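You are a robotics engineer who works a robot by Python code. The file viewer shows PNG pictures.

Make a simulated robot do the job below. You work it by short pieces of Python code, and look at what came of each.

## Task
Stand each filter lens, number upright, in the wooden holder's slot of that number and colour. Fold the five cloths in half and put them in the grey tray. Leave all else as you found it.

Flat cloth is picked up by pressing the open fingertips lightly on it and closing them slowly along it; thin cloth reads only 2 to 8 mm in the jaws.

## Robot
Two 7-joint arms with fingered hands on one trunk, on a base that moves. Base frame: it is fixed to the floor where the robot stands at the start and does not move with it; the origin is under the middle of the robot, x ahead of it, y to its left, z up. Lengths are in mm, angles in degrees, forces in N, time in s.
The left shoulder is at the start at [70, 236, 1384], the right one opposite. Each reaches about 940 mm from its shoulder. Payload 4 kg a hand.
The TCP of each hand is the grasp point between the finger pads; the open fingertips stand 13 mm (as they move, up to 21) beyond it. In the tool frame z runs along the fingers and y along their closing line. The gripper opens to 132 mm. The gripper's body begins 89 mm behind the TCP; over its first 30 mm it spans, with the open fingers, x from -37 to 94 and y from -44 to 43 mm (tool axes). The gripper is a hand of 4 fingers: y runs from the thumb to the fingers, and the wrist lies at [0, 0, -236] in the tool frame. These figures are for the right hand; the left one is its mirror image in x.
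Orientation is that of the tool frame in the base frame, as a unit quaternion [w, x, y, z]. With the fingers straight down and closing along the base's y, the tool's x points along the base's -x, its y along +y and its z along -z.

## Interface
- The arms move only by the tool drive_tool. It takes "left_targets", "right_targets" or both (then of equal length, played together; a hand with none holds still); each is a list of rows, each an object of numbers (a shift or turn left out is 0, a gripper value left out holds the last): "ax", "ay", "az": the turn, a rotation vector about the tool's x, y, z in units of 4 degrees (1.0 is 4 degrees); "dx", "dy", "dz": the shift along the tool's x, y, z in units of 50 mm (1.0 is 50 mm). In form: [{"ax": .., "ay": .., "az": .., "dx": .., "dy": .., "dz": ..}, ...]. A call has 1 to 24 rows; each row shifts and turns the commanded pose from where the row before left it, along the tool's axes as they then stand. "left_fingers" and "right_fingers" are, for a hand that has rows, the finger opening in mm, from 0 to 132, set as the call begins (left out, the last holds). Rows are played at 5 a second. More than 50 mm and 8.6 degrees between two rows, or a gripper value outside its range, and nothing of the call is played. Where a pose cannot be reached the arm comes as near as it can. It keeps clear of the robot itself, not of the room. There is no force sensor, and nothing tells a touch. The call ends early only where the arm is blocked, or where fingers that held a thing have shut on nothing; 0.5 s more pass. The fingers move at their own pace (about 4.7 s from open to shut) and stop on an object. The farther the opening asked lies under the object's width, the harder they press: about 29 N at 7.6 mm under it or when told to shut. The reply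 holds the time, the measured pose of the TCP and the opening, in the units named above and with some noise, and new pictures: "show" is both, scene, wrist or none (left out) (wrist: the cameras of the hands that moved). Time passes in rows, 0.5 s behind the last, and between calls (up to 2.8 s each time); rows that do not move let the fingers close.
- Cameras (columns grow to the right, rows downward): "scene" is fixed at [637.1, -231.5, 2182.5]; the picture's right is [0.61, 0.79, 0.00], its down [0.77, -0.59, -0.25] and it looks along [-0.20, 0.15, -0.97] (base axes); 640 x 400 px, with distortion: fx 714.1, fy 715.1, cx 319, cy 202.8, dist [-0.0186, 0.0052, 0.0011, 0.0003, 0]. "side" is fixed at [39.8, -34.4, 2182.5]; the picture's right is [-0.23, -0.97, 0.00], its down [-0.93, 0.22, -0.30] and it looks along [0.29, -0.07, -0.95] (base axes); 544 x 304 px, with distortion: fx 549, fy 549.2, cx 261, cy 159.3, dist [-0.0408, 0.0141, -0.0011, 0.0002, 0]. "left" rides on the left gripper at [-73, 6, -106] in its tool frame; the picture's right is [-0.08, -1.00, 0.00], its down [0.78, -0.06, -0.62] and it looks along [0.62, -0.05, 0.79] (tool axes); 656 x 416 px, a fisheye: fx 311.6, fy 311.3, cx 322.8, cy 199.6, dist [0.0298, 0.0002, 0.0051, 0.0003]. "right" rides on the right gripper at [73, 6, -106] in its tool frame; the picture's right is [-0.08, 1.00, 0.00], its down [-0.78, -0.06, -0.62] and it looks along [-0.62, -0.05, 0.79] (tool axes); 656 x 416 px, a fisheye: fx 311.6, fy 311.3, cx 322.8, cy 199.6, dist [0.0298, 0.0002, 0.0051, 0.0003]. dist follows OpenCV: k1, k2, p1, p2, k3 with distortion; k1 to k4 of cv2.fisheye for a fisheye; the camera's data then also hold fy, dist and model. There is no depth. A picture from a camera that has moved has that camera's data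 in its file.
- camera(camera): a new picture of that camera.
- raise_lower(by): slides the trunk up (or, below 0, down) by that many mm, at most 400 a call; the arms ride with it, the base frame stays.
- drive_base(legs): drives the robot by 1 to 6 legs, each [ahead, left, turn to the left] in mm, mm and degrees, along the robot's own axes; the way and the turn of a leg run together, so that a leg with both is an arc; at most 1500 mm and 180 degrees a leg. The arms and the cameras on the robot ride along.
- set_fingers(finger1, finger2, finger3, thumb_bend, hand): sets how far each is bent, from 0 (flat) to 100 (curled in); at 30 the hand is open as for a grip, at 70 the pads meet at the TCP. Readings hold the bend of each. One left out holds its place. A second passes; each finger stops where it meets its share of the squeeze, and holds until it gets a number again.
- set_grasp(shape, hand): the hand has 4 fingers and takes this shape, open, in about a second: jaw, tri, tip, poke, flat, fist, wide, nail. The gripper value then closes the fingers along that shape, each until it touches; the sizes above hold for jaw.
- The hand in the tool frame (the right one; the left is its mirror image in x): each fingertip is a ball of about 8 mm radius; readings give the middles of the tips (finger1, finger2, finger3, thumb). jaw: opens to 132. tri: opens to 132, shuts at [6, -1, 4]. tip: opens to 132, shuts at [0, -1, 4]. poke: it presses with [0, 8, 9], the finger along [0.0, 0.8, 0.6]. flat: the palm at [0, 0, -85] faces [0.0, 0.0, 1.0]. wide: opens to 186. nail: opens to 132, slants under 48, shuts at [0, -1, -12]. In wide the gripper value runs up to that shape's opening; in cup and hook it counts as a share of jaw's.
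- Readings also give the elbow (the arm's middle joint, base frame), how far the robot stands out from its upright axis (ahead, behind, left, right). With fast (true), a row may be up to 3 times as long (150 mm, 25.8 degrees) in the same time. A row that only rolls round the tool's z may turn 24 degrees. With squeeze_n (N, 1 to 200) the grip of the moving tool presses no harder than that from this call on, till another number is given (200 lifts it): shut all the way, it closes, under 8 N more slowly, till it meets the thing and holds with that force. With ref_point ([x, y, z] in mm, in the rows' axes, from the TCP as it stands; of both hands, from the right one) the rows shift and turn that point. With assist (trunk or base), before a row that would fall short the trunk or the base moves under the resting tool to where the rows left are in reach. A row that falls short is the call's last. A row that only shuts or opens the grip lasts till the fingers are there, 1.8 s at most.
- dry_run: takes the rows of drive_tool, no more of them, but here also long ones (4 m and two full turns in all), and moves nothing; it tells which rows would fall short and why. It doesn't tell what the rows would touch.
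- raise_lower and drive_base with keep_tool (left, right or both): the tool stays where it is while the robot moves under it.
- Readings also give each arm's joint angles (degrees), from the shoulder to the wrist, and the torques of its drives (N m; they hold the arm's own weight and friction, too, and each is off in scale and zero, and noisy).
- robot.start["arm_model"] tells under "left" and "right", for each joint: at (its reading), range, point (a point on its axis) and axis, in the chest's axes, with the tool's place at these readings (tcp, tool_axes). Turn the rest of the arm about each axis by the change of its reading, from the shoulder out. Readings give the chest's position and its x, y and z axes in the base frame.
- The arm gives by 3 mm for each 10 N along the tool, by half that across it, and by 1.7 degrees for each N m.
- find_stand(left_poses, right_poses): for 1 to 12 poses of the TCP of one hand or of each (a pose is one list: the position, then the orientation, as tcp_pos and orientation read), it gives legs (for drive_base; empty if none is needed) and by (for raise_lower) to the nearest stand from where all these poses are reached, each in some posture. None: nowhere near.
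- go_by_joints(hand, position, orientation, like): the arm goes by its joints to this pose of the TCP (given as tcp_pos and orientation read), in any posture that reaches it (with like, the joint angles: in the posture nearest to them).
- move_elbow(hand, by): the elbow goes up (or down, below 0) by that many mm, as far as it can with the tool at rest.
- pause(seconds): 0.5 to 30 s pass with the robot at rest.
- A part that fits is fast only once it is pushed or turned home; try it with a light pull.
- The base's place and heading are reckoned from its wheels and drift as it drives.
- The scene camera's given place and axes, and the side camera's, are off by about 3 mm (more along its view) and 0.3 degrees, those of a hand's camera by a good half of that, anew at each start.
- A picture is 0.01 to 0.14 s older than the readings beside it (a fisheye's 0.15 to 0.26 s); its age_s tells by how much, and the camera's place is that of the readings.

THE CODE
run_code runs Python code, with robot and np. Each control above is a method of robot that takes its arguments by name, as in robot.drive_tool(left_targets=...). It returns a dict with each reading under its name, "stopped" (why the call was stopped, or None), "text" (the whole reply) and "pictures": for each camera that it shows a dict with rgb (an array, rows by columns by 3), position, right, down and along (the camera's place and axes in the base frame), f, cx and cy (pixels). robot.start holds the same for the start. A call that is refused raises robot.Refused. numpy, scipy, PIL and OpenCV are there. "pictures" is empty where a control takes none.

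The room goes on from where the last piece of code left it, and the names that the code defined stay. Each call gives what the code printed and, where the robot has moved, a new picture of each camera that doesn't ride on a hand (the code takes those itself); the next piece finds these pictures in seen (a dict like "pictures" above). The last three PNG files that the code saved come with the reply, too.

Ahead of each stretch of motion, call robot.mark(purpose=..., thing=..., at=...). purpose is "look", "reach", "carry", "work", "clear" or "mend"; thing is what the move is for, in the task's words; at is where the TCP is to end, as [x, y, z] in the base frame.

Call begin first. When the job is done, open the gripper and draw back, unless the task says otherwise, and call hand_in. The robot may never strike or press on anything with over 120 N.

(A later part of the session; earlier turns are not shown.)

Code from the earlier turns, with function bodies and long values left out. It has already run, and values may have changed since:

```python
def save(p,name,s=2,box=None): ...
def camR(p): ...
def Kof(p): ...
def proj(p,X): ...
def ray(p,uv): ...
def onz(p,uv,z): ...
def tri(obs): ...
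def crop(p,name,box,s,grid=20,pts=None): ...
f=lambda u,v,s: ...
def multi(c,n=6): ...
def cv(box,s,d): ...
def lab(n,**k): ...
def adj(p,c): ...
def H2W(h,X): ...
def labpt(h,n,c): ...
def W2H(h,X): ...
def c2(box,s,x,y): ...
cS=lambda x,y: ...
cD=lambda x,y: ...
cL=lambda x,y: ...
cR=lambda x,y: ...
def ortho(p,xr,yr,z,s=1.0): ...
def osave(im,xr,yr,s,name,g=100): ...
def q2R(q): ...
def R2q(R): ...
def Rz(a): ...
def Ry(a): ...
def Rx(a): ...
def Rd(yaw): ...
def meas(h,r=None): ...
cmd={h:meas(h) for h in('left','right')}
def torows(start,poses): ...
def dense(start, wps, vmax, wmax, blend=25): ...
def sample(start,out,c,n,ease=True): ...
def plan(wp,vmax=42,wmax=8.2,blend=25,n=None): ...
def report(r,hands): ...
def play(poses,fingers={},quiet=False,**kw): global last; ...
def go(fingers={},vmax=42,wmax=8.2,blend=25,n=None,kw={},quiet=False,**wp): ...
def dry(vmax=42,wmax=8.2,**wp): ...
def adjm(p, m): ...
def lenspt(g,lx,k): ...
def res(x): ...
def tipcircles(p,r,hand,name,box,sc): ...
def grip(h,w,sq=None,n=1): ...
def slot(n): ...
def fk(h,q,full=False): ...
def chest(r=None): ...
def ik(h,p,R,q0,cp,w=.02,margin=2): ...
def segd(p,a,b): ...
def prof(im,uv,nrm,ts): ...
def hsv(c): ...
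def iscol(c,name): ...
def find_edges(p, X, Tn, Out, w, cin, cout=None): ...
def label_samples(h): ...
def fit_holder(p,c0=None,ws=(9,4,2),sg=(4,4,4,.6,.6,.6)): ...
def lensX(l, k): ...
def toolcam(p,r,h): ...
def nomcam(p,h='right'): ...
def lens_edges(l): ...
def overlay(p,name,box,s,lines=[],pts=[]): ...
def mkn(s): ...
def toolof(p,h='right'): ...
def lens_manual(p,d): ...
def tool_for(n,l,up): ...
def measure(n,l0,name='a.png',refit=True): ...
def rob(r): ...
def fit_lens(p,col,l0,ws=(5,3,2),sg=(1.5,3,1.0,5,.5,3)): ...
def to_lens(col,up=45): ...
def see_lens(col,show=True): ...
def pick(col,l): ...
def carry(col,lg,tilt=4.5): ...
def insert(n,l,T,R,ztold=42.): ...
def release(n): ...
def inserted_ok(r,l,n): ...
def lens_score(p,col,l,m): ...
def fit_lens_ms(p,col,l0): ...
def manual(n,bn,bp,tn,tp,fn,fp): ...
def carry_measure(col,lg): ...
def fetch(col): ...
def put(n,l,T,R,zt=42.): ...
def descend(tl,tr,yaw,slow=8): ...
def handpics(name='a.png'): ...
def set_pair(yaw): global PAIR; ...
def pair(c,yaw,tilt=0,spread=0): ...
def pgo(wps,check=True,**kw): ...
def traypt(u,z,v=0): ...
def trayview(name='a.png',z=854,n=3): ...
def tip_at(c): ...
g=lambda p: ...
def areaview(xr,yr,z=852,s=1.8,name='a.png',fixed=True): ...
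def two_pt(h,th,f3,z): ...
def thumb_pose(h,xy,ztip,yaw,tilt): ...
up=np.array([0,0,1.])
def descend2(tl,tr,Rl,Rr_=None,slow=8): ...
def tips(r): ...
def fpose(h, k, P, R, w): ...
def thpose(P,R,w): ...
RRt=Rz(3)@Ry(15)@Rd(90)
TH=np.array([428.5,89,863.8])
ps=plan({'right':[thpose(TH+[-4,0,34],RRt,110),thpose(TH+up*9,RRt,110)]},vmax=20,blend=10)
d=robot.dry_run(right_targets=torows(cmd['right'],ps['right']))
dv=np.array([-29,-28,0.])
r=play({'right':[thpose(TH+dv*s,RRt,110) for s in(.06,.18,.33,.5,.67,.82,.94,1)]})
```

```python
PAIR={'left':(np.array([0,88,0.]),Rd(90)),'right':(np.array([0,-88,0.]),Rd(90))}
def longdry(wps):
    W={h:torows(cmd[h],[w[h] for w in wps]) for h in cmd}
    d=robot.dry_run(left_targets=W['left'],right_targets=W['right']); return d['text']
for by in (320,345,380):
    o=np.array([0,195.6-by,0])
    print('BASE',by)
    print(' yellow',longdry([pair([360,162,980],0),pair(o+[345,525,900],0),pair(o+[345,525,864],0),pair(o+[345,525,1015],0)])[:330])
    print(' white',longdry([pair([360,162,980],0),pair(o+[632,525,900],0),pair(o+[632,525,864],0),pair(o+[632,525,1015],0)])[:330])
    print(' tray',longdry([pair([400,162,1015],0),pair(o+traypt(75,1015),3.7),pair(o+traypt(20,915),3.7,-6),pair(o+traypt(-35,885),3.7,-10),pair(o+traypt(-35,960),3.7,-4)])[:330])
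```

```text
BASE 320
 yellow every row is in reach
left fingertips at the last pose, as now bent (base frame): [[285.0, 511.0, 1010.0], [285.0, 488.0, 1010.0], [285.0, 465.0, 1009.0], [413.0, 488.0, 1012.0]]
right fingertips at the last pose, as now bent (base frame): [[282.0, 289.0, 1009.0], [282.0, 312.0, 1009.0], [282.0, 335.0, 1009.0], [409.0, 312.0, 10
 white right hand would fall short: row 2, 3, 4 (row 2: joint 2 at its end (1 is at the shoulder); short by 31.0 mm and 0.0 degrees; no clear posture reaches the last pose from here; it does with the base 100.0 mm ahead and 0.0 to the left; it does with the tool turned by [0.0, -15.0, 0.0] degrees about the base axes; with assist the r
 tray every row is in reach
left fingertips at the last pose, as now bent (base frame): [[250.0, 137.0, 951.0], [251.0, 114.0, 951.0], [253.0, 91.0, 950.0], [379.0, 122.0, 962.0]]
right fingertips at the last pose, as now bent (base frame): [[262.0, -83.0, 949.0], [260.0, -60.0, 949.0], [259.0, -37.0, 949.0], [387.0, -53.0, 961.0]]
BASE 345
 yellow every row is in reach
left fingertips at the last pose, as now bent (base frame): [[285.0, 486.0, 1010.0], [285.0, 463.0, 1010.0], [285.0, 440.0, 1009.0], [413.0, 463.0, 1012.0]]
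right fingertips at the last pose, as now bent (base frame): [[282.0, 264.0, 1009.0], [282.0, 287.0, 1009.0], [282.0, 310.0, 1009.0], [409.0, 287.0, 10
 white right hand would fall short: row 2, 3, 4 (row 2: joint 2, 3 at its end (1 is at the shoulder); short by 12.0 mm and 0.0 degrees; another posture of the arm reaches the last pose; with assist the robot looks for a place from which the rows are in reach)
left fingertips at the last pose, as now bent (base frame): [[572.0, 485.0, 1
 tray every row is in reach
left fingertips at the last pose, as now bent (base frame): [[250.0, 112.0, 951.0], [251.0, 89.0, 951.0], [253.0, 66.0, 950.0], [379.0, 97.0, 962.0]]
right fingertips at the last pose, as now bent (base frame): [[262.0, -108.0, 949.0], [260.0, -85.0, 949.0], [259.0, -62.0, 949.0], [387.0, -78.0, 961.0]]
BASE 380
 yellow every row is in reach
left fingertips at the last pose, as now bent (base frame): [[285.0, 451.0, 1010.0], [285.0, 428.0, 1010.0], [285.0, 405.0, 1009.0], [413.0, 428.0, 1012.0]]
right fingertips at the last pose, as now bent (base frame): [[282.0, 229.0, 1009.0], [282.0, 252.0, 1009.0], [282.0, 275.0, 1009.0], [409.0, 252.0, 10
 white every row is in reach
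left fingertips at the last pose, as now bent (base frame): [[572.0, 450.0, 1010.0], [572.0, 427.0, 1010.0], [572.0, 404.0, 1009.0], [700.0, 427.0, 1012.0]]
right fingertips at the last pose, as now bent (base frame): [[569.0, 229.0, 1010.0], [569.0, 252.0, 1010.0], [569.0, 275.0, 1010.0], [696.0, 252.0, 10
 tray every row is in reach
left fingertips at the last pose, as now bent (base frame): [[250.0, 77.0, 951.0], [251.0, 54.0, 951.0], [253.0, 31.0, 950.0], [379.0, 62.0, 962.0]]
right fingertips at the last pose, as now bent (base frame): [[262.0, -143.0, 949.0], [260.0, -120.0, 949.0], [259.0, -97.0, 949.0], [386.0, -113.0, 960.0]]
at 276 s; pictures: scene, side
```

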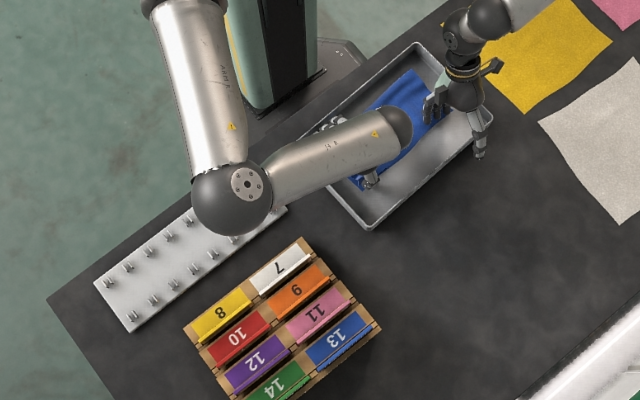

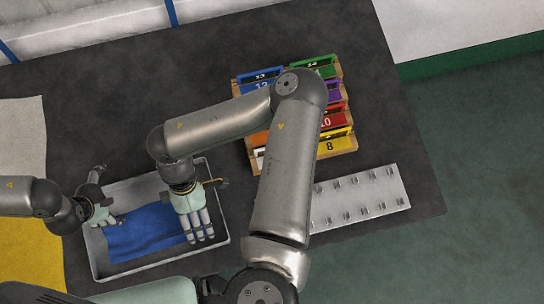

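```python
robot.mark(purpose='clear',thing='blue cloth',at=[320,420,945])
Ry1=Rd(91.6)
ps=plan({'left':[(cmd['left'][0]+up*55,cmd['left'][1]),(np.array([325,420,945.]),Ry1)],'right':[(cmd['right'][0]+up*65,cmd['right'][1]),(np.array([328,244,945.]),Ry1)]},vmax=35,blend=20)
d=robot.dry_run(**{h+'_targets':torows(cmd[h],p) for h,p in ps.items()}); print(d['text'][:200])
r=play(ps)
Lb,Rb,Sn=trayview('a.png')
robot.mark(purpose='reach',thing='yellow cloth',at=[319,614,866])
r=robot.drive_base(legs=[[0,194,0]]); last=r; print(r['text'])
for h in cmd: cmd[h]=meas(h)
```

```text
every row is in reach
left fingertips at the last pose, as now bent (base frame): [[264.0, 441.0, 940.0], [264.0, 418.0, 940.0], [265.0, 395.0, 939.0], [392.0, 421.0, 942.0]]
right fingertips at the l
left t 279.0 pos [327.7 419.9 944.9] err [ 2.7 -0.1 -0.1] [-0.16 -0.   -0.14] w 110.5 J [102.1, 48.8, -124.5, 139.0, -66.8, -13.4, -3.8]
right t 279.0 pos [329.  244.  945.8] err [1.  0.  0.8] [0.16 0.   0.1 ] w 110.9 J [94.7, -0.3, -109.2, 115.5, -70.6, -4.1, 23.0]
time_s: 281.3
left_tcp_pos: [326.4, 613.7, 944.7]
left_orientation: [0.001, 0.716, -0.698, 0.001]
left_gripper_width: 110.5
left_shape: jaw
left_bend: [37.0, 37.0, 37.0, 37.0]
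left_fingertips: [[-22.9, 63.4, 5.2], [-0.1, 63.3, 4.8], [23.3, 63.2, 6.1], [-0.4, -64.5, 3.2]]
left_joint angles: [102.1, 48.6, -124.4, 139.0, -66.8, -13.4, -3.6]
left_joint torques: [15.89, 0.67, 4.32, 2.2, -0.07, 0.24, 0.18]
left_elbow: [313.1, 870.1, 1372.8]
right_tcp_pos: [327.0, 438.1, 945.4]
right_orientation: [0.0, 0.717, -0.697, 0.0]
right_gripper_width: 110.9
right_shape: jaw
right_bend: [37.0, 37.0, 37.0, 37.0]
right_fingertips: [[22.8, 62.6, 6.3], [0.1, 62.9, 5.7], [-22.9, 62.8, 6.2], [0.1, -64.4, 3.7]]
right_joint angles: [94.6, -0.3, -109.2, 115.6, -70.6, -4.2, 23.1]
right_joint torques: [15.63, 0.61, 7.49, 1.0, 0.1, -0.16, 0.14]
right_elbow: [415.9, 187.9, 1356.0]
trunk travel left (down, up): [-818.0, 122.0]
robot x, y, heading: [-2.6, 389.0, 0.3]
stands out: [490.0, 290.0, 560.0, 300.0]
chest position: [2.3, 392.0, 1338.3]
chest axes: [[1.0, 0.005, -0.0032], [-0.005, 1.0, -0.0018], [0.0032, 0.0018, 1.0]]
at 281 s; pictures: scene, side, a.png
```

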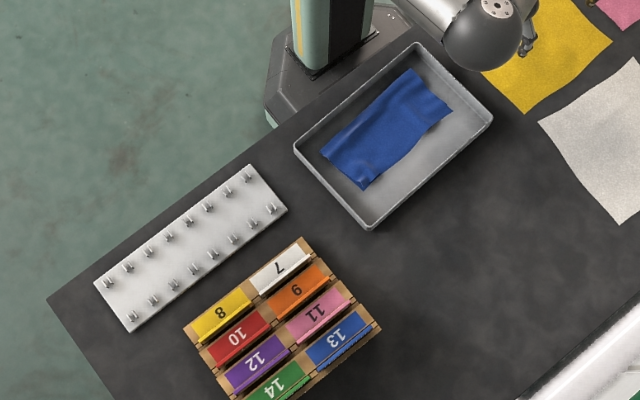

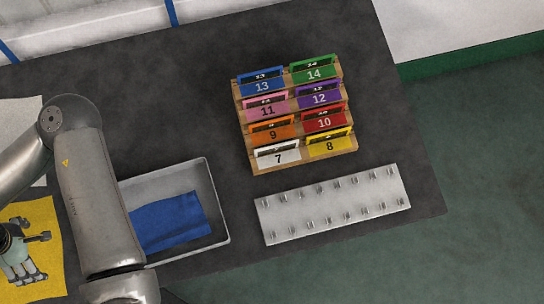

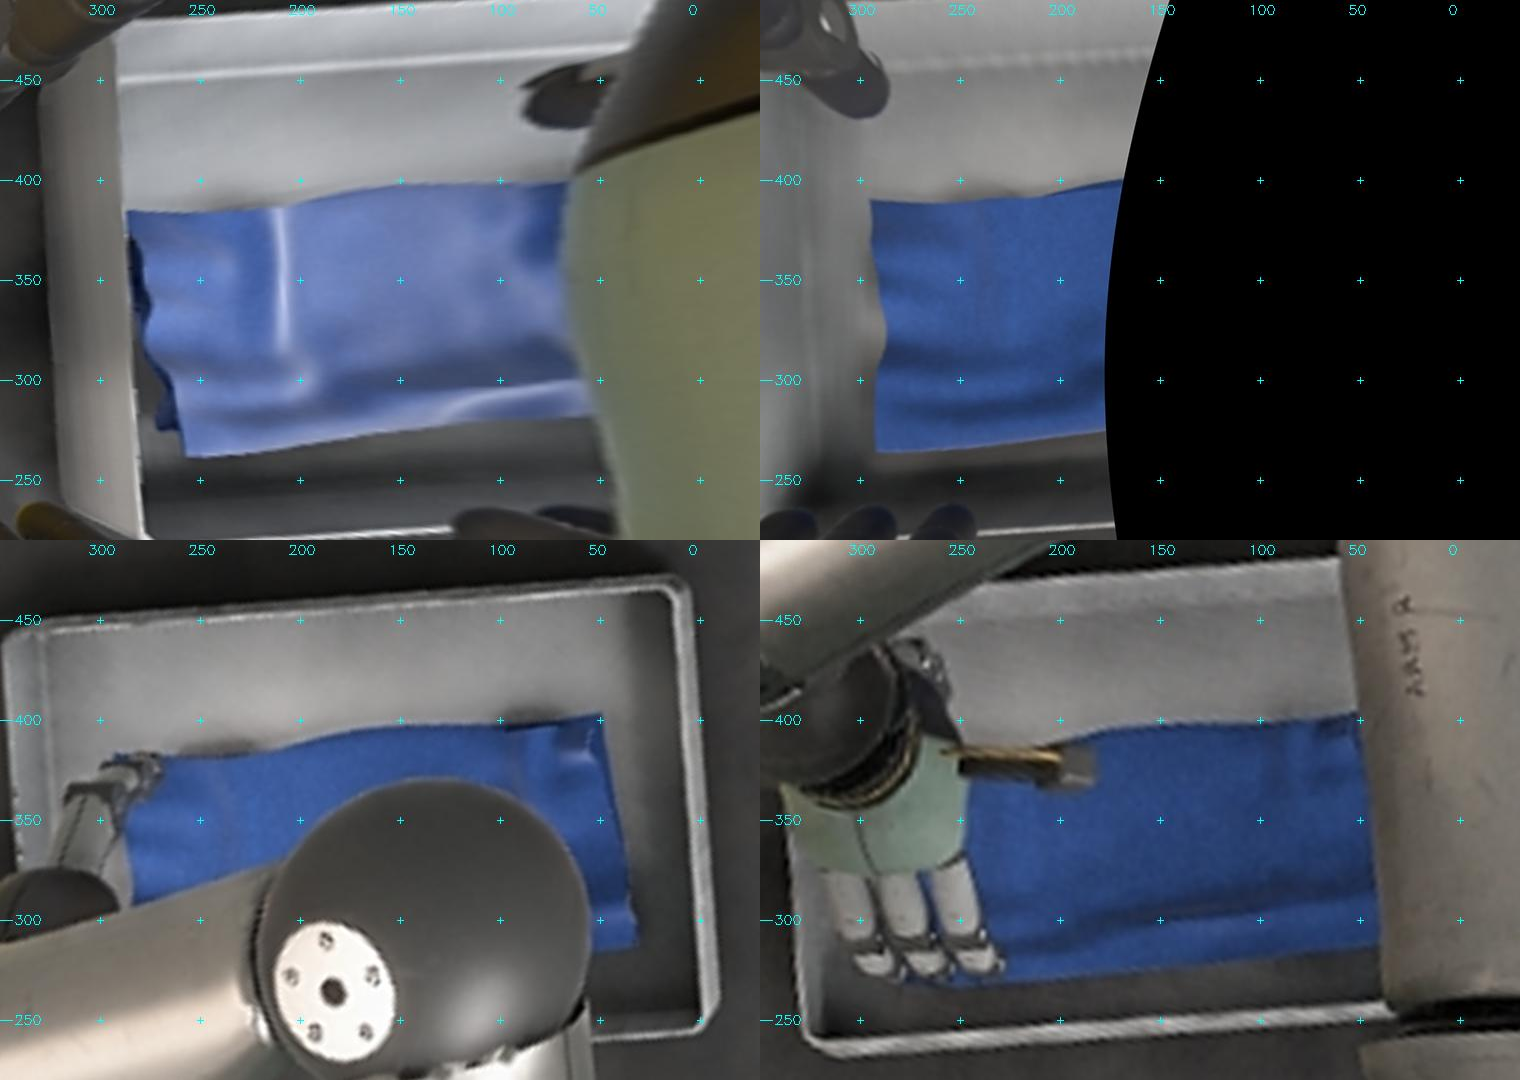

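```python
ps_=areaview((180,520),(360,700),852,1.8,'a.png',fixed=False)
try:
    r=robot.set_fingers(finger1=70,finger2=70,finger3=70,hand='both'); last=r; print('both ok')
except robot.Refused as e:
    print('refused',e)
    for h in('left','right'): r=robot.set_fingers(finger1=70,finger2=70,finger3=70,hand=h); last=r; print(r['time_s'],r[h+'_bend'])
tips(r)
ps_=areaview((180,520),(360,700),852,1.8,'b.png',fixed=False)
```

```text
refused name a hand and at least one of finger1, finger2, finger3, thumb_bend, and nothing else
282.5 [59.0, 59.0, 60.0, 40.0]
283.8 [62.0, 62.0, 61.0, 39.0]
left [[-22.9, 8.4, 4.9], [0.6, 8.4, 6.3], [22.5, 8.5, 5.8], [-0.4, -64.5, 3.2]] world [[317.5, 635.9, 939.7], [318.1, 612.4, 938.4], [318.6, 590.5, 939.0], [391.0, 615.2, 941.5]]
right [[23.3, 19.1, 7.3], [-0.2, 19.6, 6.1], [-22.6, 20.6, 6.5], [-0.4, -64.8, 4.2]] world [[308.7, 413.8, 938.0], [307.5, 437.3, 939.3], [305.9, 459.6, 939.0], [391.9, 439.8, 941.2]]
at 284 s; pictures: scene, side, a.png, b.png
```

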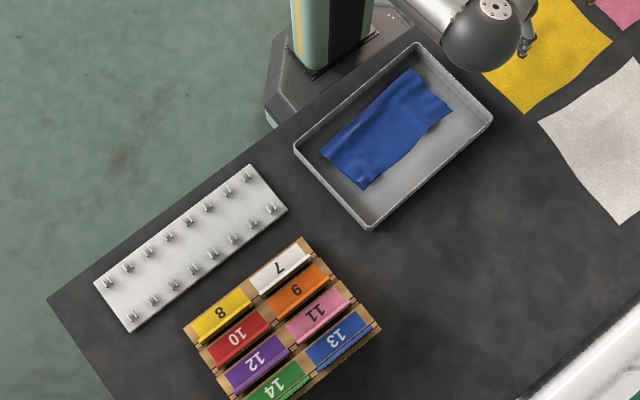

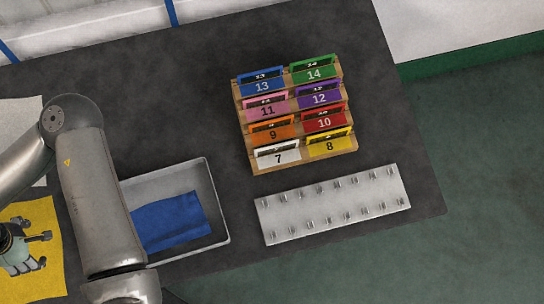

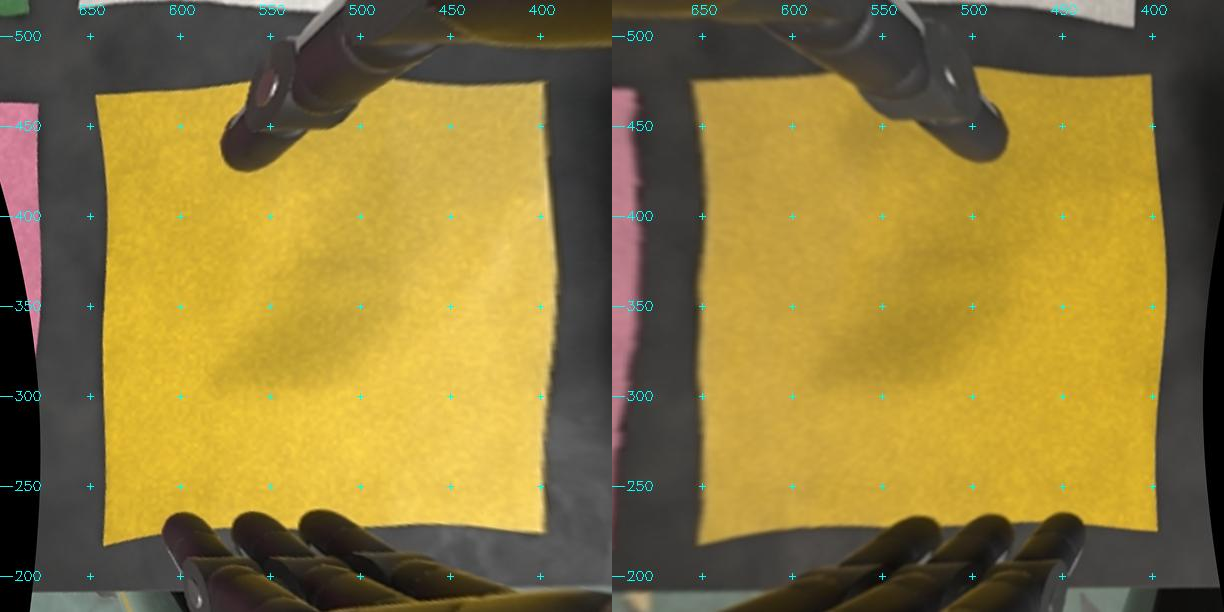

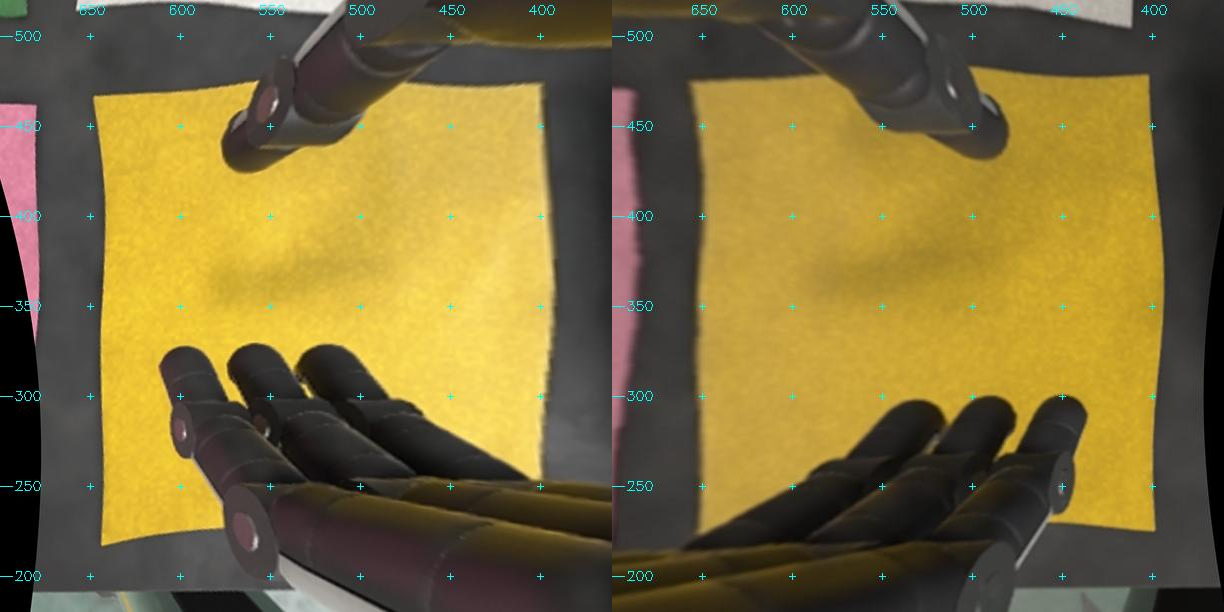

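```python
def level(h,r,bias=0.5):
    T=np.array(r[h+'_fingertips']); zf=np.sort(T[:3,2])[-2:].mean(); D=T[1,1]-T[3,1]
    return float(np.degrees((zf-T[3,2]-1.8+bias)/D))
Y=1.5; TL=np.array([319.4,607,865.]); TR=np.array([328,430,864.])
robot.mark(purpose='reach',thing='yellow cloth',at=[float(v) for v in TL])
r=go(left=[(TL+up*16,Rd(90+Y))],right=[(TR+up*17,Rd(90+Y))],vmax=30); tips(r)
tl_,tr_=level('left',r),level('right',r); print(tl_,tr_)
RL=Rz(Y)@Ry(np.clip(tl_,-.6,1.4))@Rd(90); RR=Rz(Y)@Ry(np.clip(tr_,-.6,1.4))@Rd(90)
r=play({'left':[(TL+up*z,RL) for z in(10,5,1.8,0)],'right':[(TR+up*z,RR) for z in(10,5,1.8,0)]}); tips(r)
ps_=areaview((180,520),(360,700),852,1.8,'a.png',fixed=False)
```

```text
left t 285.1 pos [319.1 606.2 881.5] err [-0.3 -0.8  0.5] [-0.24  0.08 -0.04] w 61.6 J [90.3, 46.7, -124.2, 133.1, -63.5, -22.5, -7.9]
right t 285.1 pos [327.8 429.7 881.1] err [-0.2 -0.3  0.1] [ 0.    0.   -0.04] w 61.2 J [88.4, -0.7, -115.6, 110.8, -66.4, -10.6, 18.5]
left [[-22.9, 8.4, 4.9], [0.6, 8.4, 6.3], [22.5, 8.5, 5.8], [-0.4, -64.5, 3.2]] world [[310.1, 628.9, 876.5], [310.7, 605.4, 875.2], [311.2, 583.5, 875.8], [383.6, 608.2, 878.2]]
right [[22.8, 8.0, 4.9], [-0.3, 8.1, 5.2], [-23.2, 8.8, 6.0], [-0.4, -64.8, 4.2]] world [[320.4, 406.7, 876.2], [319.7, 429.8, 875.9], [318.4, 452.7, 875.1], [392.6, 431.7, 876.9]]
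1.2182230211972231 0.07859503362562689
left t 286.2 pos [319.3 606.6 867.5] err [-0.1 -0.4  2.5] [-0.06 -0.33 -0.04] w 61.6 J [88.3, 46.0, -124.5, 130.5, -62.3, -22.5, -9.7]
right t 286.2 pos [326.8 430.2 865.6] err [-1.2  0.2  1.6] [ 0.16 -0.08  0.12] w 60.5 J [86.6, -1.0, -117.0, 109.0, -65.2, -11.9, 17.0]
left [[-22.9, 8.4, 4.9], [-0.4, 6.9, 5.5], [22.5, 8.5, 5.8], [-0.4, -64.5, 3.2]] world [[310.2, 629.3, 862.7], [312.3, 606.8, 862.1], [311.3, 583.9, 861.9], [383.7, 608.6, 863.3]]
right [[22.6, 7.2, 5.1], [-0.1, 7.2, 4.8], [-23.2, 8.8, 6.0], [-0.4, -64.8, 4.2]] world [[320.2, 407.4, 860.4], [319.6, 430.1, 860.8], [317.3, 453.2, 859.7], [391.6, 432.4, 861.4]]
at 286 s; pictures: scene, side, a.png
```

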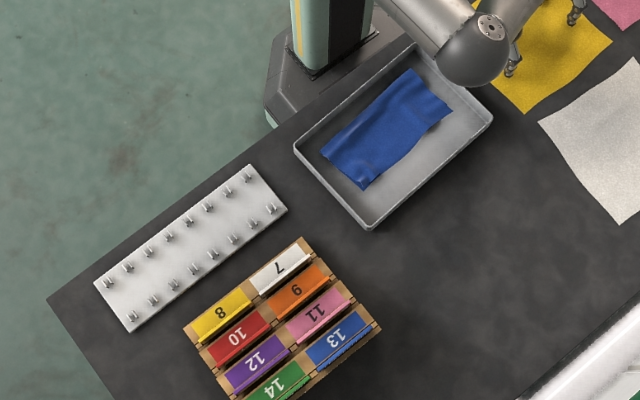

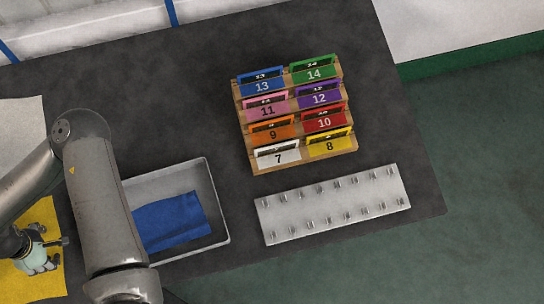

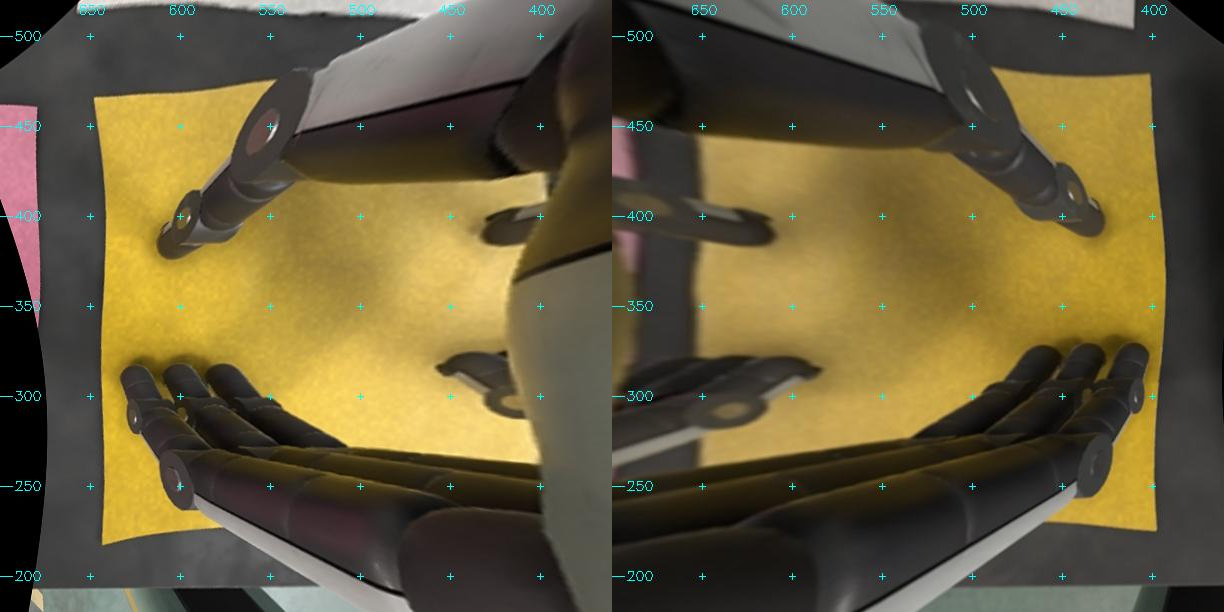

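```python
robot.mark(purpose='work',thing='yellow cloth',at=[float(v) for v in TL])
r=play({'left':[(TL-up*1.4,RL)],'right':[(TR-up*2.3,RR)]})
r=robot.set_fingers(thumb_bend=55,hand='left'); print(r['time_s'],r['left_bend'])
r=robot.set_fingers(thumb_bend=55,hand='right'); print(r['time_s'],r['right_bend']); last=r
tips(r); report(r,cmd.keys())
ps_=areaview((180,520),(360,700),852,1.8,'a.png',fixed=False); Lb,Rb=handpics('b.png')
```

```text
left t 286.8 pos [319.  606.6 867.3] err [-0.4 -0.4  3.7] [ 0.02 -0.41 -0.04] w 61.6 J [88.2, 46.0, -124.5, 130.4, -62.2, -22.6, -9.8]
right t 286.8 pos [326.4 430.2 865.3] err [-1.6  0.2  3.6] [ 0.16 -0.08  0.12] w 60.5 J [86.5, -1.0, -117.1, 108.9, -65.2, -11.9, 16.8]
287.8 [70.0, 69.0, 70.0, 51.0]
288.7 [70.0, 70.0, 70.0, 53.0]
left [[-23.2, 7.9, 4.9], [0.9, 9.0, 6.2], [22.5, 8.5, 5.8], [0.4, -41.3, 3.5]] world [[312.9, 629.4, 863.4], [312.4, 605.3, 862.1], [313.4, 583.7, 862.4], [362.7, 607.1, 864.4]]
right [[23.4, 8.5, 4.8], [-0.1, 7.2, 4.8], [-23.2, 8.8, 6.0], [0.1, -37.6, 3.5]] world [[319.4, 406.7, 860.7], [320.0, 430.2, 860.7], [317.8, 453.3, 859.5], [364.8, 431.3, 862.1]]
left t 288.7 pos [321.4 606.4 868.2] err [ 2.  -0.6  4.6] [ 0.11 -0.81 -0.04] w 40.3 J [88.4, 46.1, -124.5, 130.5, -62.2, -22.9, -9.8]
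right t 288.7 pos [327.2 430.3 865.5] err [-0.8  0.3  3.8] [ 0.08 -0.16  0.12] w 36.0 J [86.6, -1.1, -117.0, 109.0, -65.3, -12.0, 17.0]
at 289 s; pictures: scene, side, a.png, b.png
```

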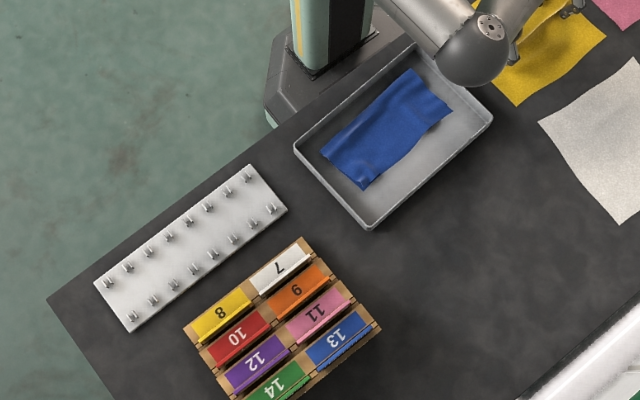

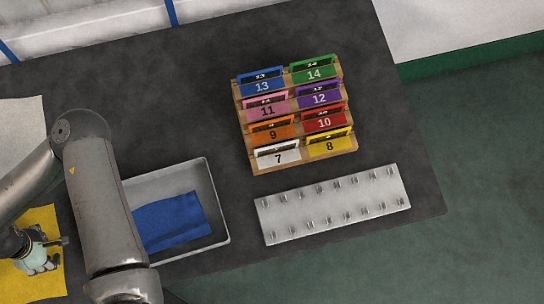

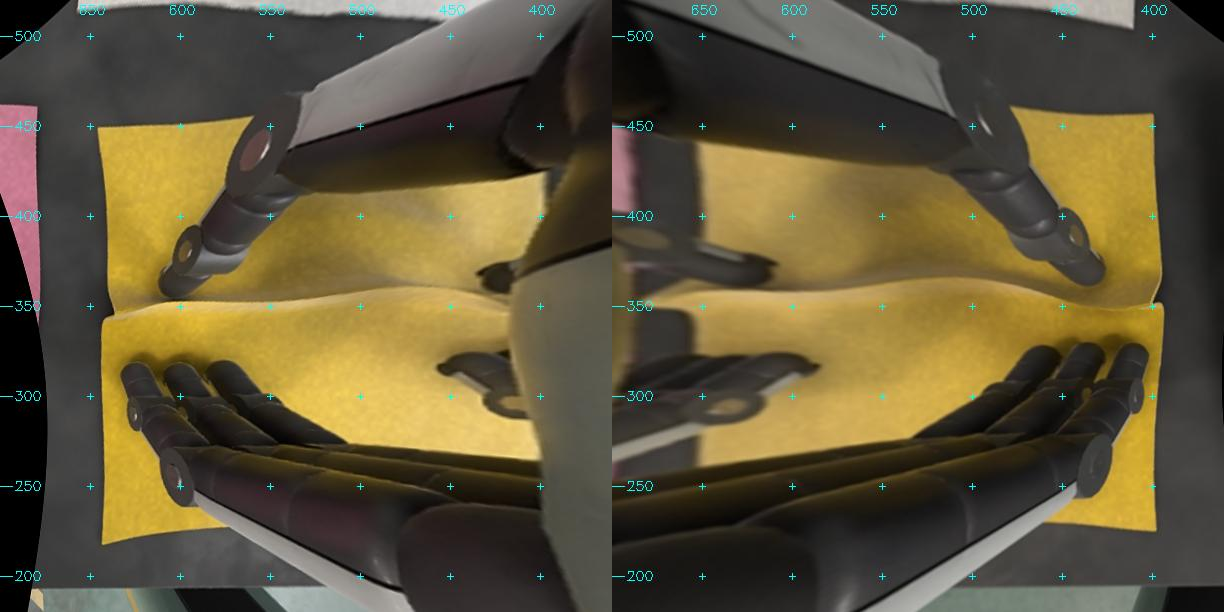

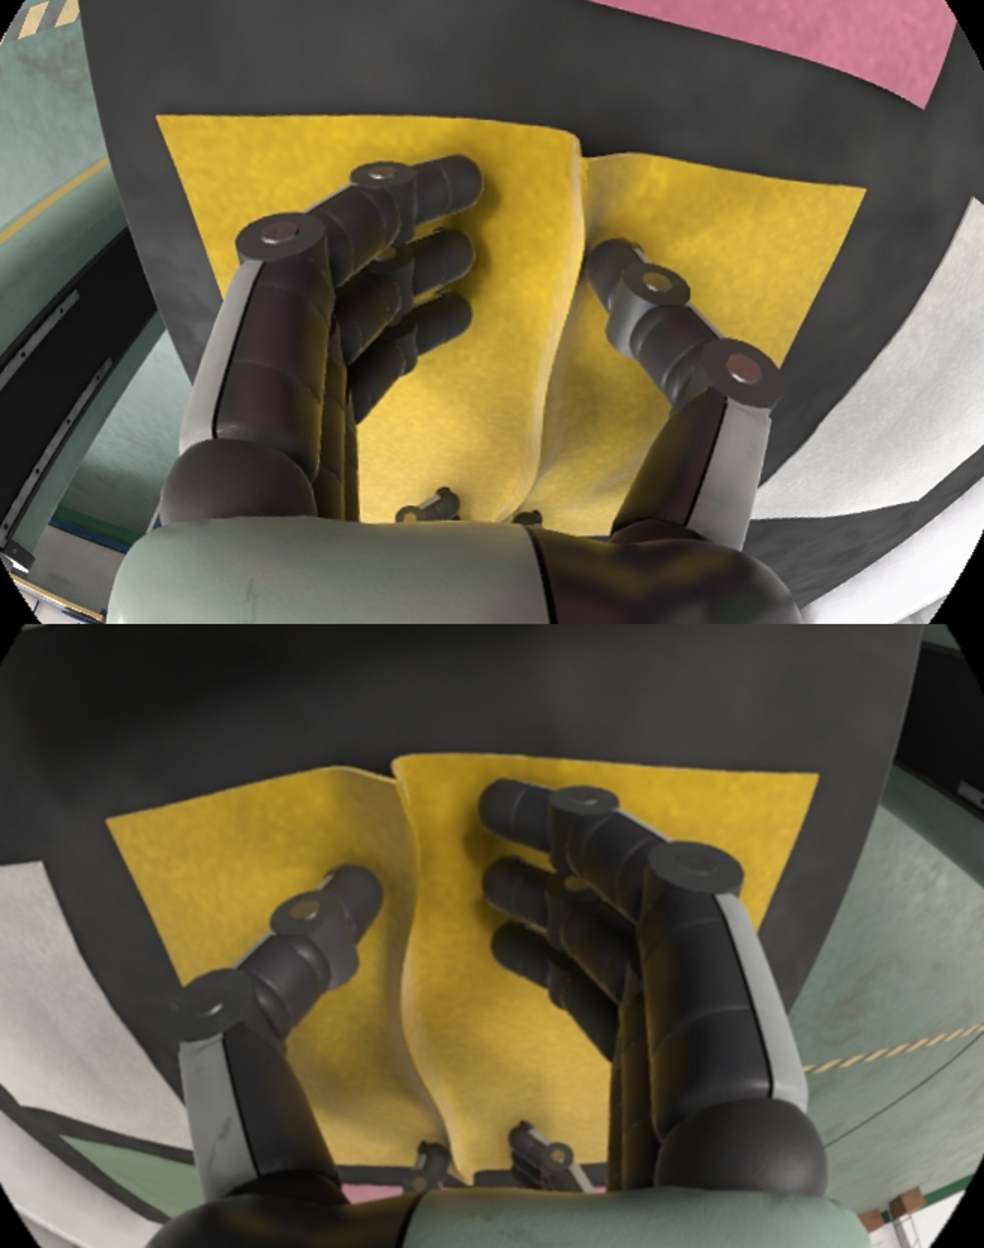

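```python
r=robot.set_fingers(thumb_bend=74,hand='left'); print(r['time_s'],r['left_bend'])
r=robot.set_fingers(thumb_bend=74,hand='right'); print(r['time_s'],r['right_bend']); last=r
tips(r); report(r,cmd.keys())
ps_=areaview((180,520),(360,700),852,1.8,'a.png',fixed=False); Lb,Rb=handpics('b.png')
```

```text
290.0 [70.0, 70.0, 70.0, 65.0]
291.1 [70.0, 70.0, 70.0, 69.0]
left [[-23.3, 6.2, 4.7], [-0.8, 7.8, 4.9], [22.5, 8.5, 5.8], [-0.4, -10.5, 2.8]] world [[316.4, 628.2, 863.3], [315.4, 605.7, 863.2], [315.3, 582.4, 862.4], [333.8, 605.8, 865.1]]
right [[22.6, 9.3, 4.5], [0.1, 7.8, 5.1], [-23.2, 8.8, 6.0], [0.0, -7.7, 2.3]] world [[319.4, 407.6, 861.1], [320.3, 430.1, 860.5], [318.7, 453.4, 859.6], [335.8, 430.6, 863.3]]
left t 291.1 pos [323.3 605.1 868. ] err [ 3.9 -1.9  4.4] [-0.22 -0.49 -0.04] w 14.4 J [88.4, 46.0, -124.3, 130.2, -62.1, -22.4, -9.9]
right t 291.1 pos [328.1 430.4 865.6] err [0.1 0.4 3.9] [ 0.   -0.24 -0.04] w 13.7 J [86.6, -1.2, -117.0, 108.9, -65.4, -11.9, 17.2]
at 291 s; pictures: scene, side, a.png, b.png
```

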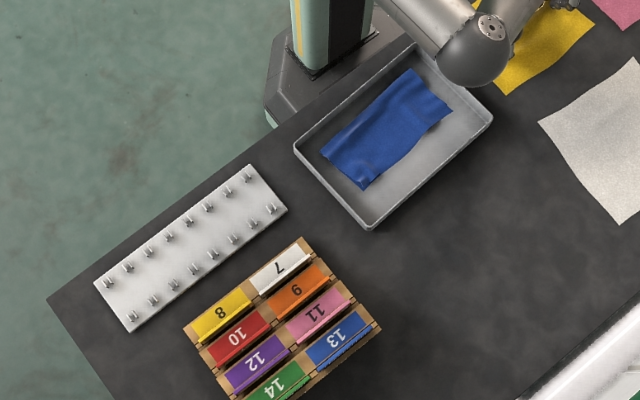

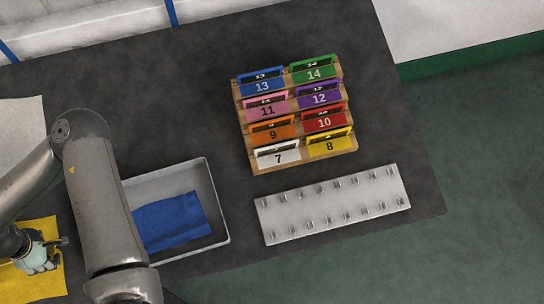

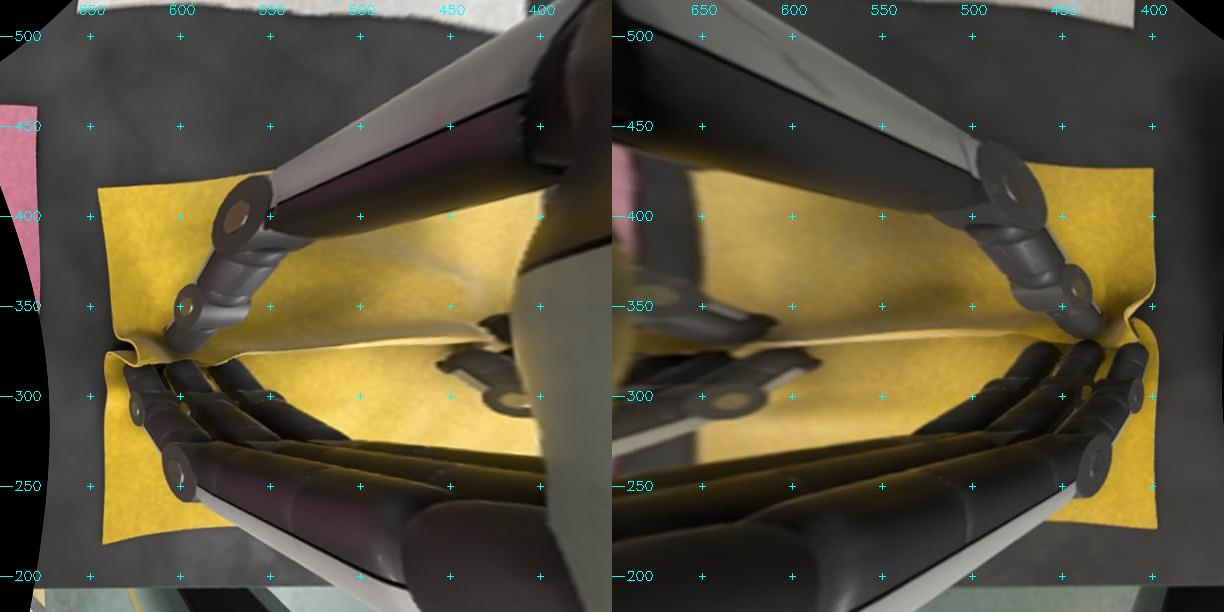

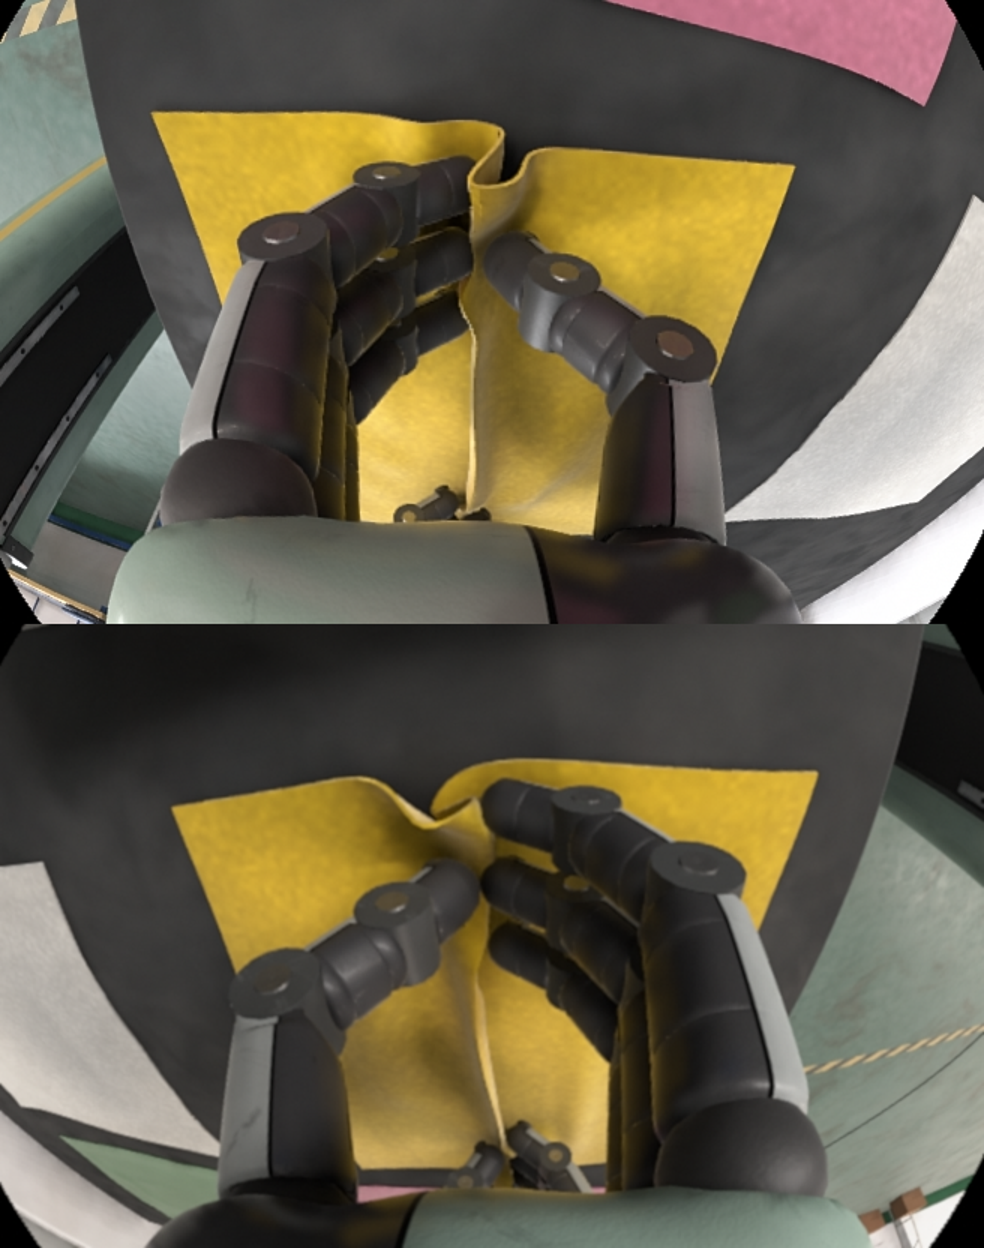

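```python
Lb,Rb=multi('left',5),multi('right',5)
crop(Rb,'a.png',(220,80,430,290),5); crop(Lb,'b.png',(270,300,370,360),9)
```

```text
at 291 s; pictures: a.png, b.png
```

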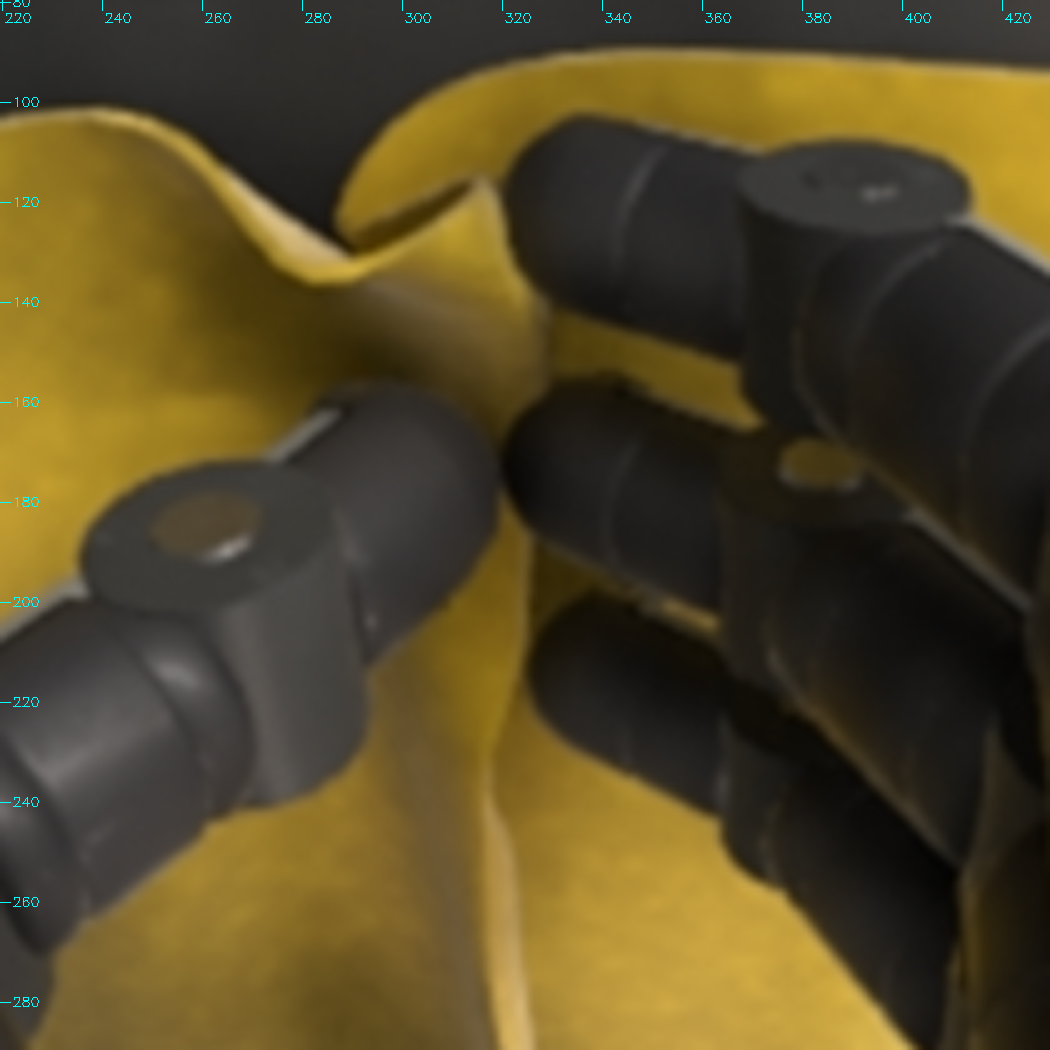

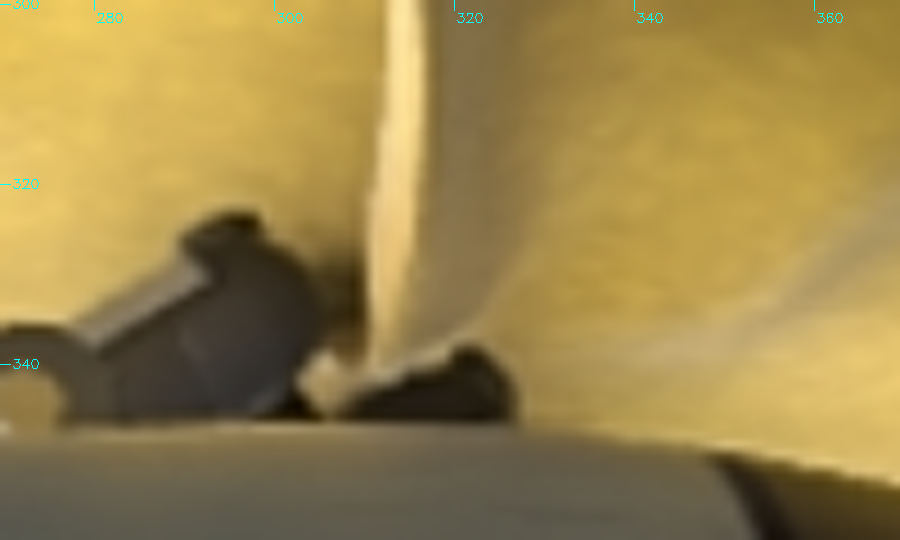

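```python
robot.mark(purpose='mend',thing='yellow cloth',at=[float(v) for v in TR])
r=robot.set_fingers(thumb_bend=53,hand='right'); last=r; print(r['time_s'],r['right_bend'])
r=play({'right':[(TR+up*1,RR),(TR+up*3.4,RR)]}); tips(r)
ps_=areaview((180,520),(360,700),852,1.8,'a.png',fixed=False); Rb=multi('right',4); crop(Rb,'b.png',(200,80,430,290),4)
```

```text
292.2 [70.0, 71.0, 71.0, 55.0]
right t 293.0 pos [327.9 429.  867.6] err [-0.1 -1.   0.2] [ 0.   -0.08 -0.04] w 36.0 J [86.8, -0.9, -116.8, 109.4, -65.6, -11.9, 17.4]
left [[-22.8, 7.8, 4.9], [0.9, 9.2, 5.2], [22.5, 8.5, 5.8], [-0.4, -10.5, 2.8]] world [[314.9, 627.8, 863.2], [314.1, 604.1, 862.9], [315.3, 582.5, 862.4], [333.7, 605.9, 865.1]]
right [[22.6, 8.1, 5.5], [0.6, 7.2, 4.9], [-23.4, 7.8, 5.5], [0.2, -37.2, 3.6]] world [[320.4, 406.2, 862.1], [320.7, 428.2, 862.7], [319.5, 452.2, 862.1], [365.1, 429.7, 864.0]]
at 293 s; pictures: scene, side, a.png, b.png
```

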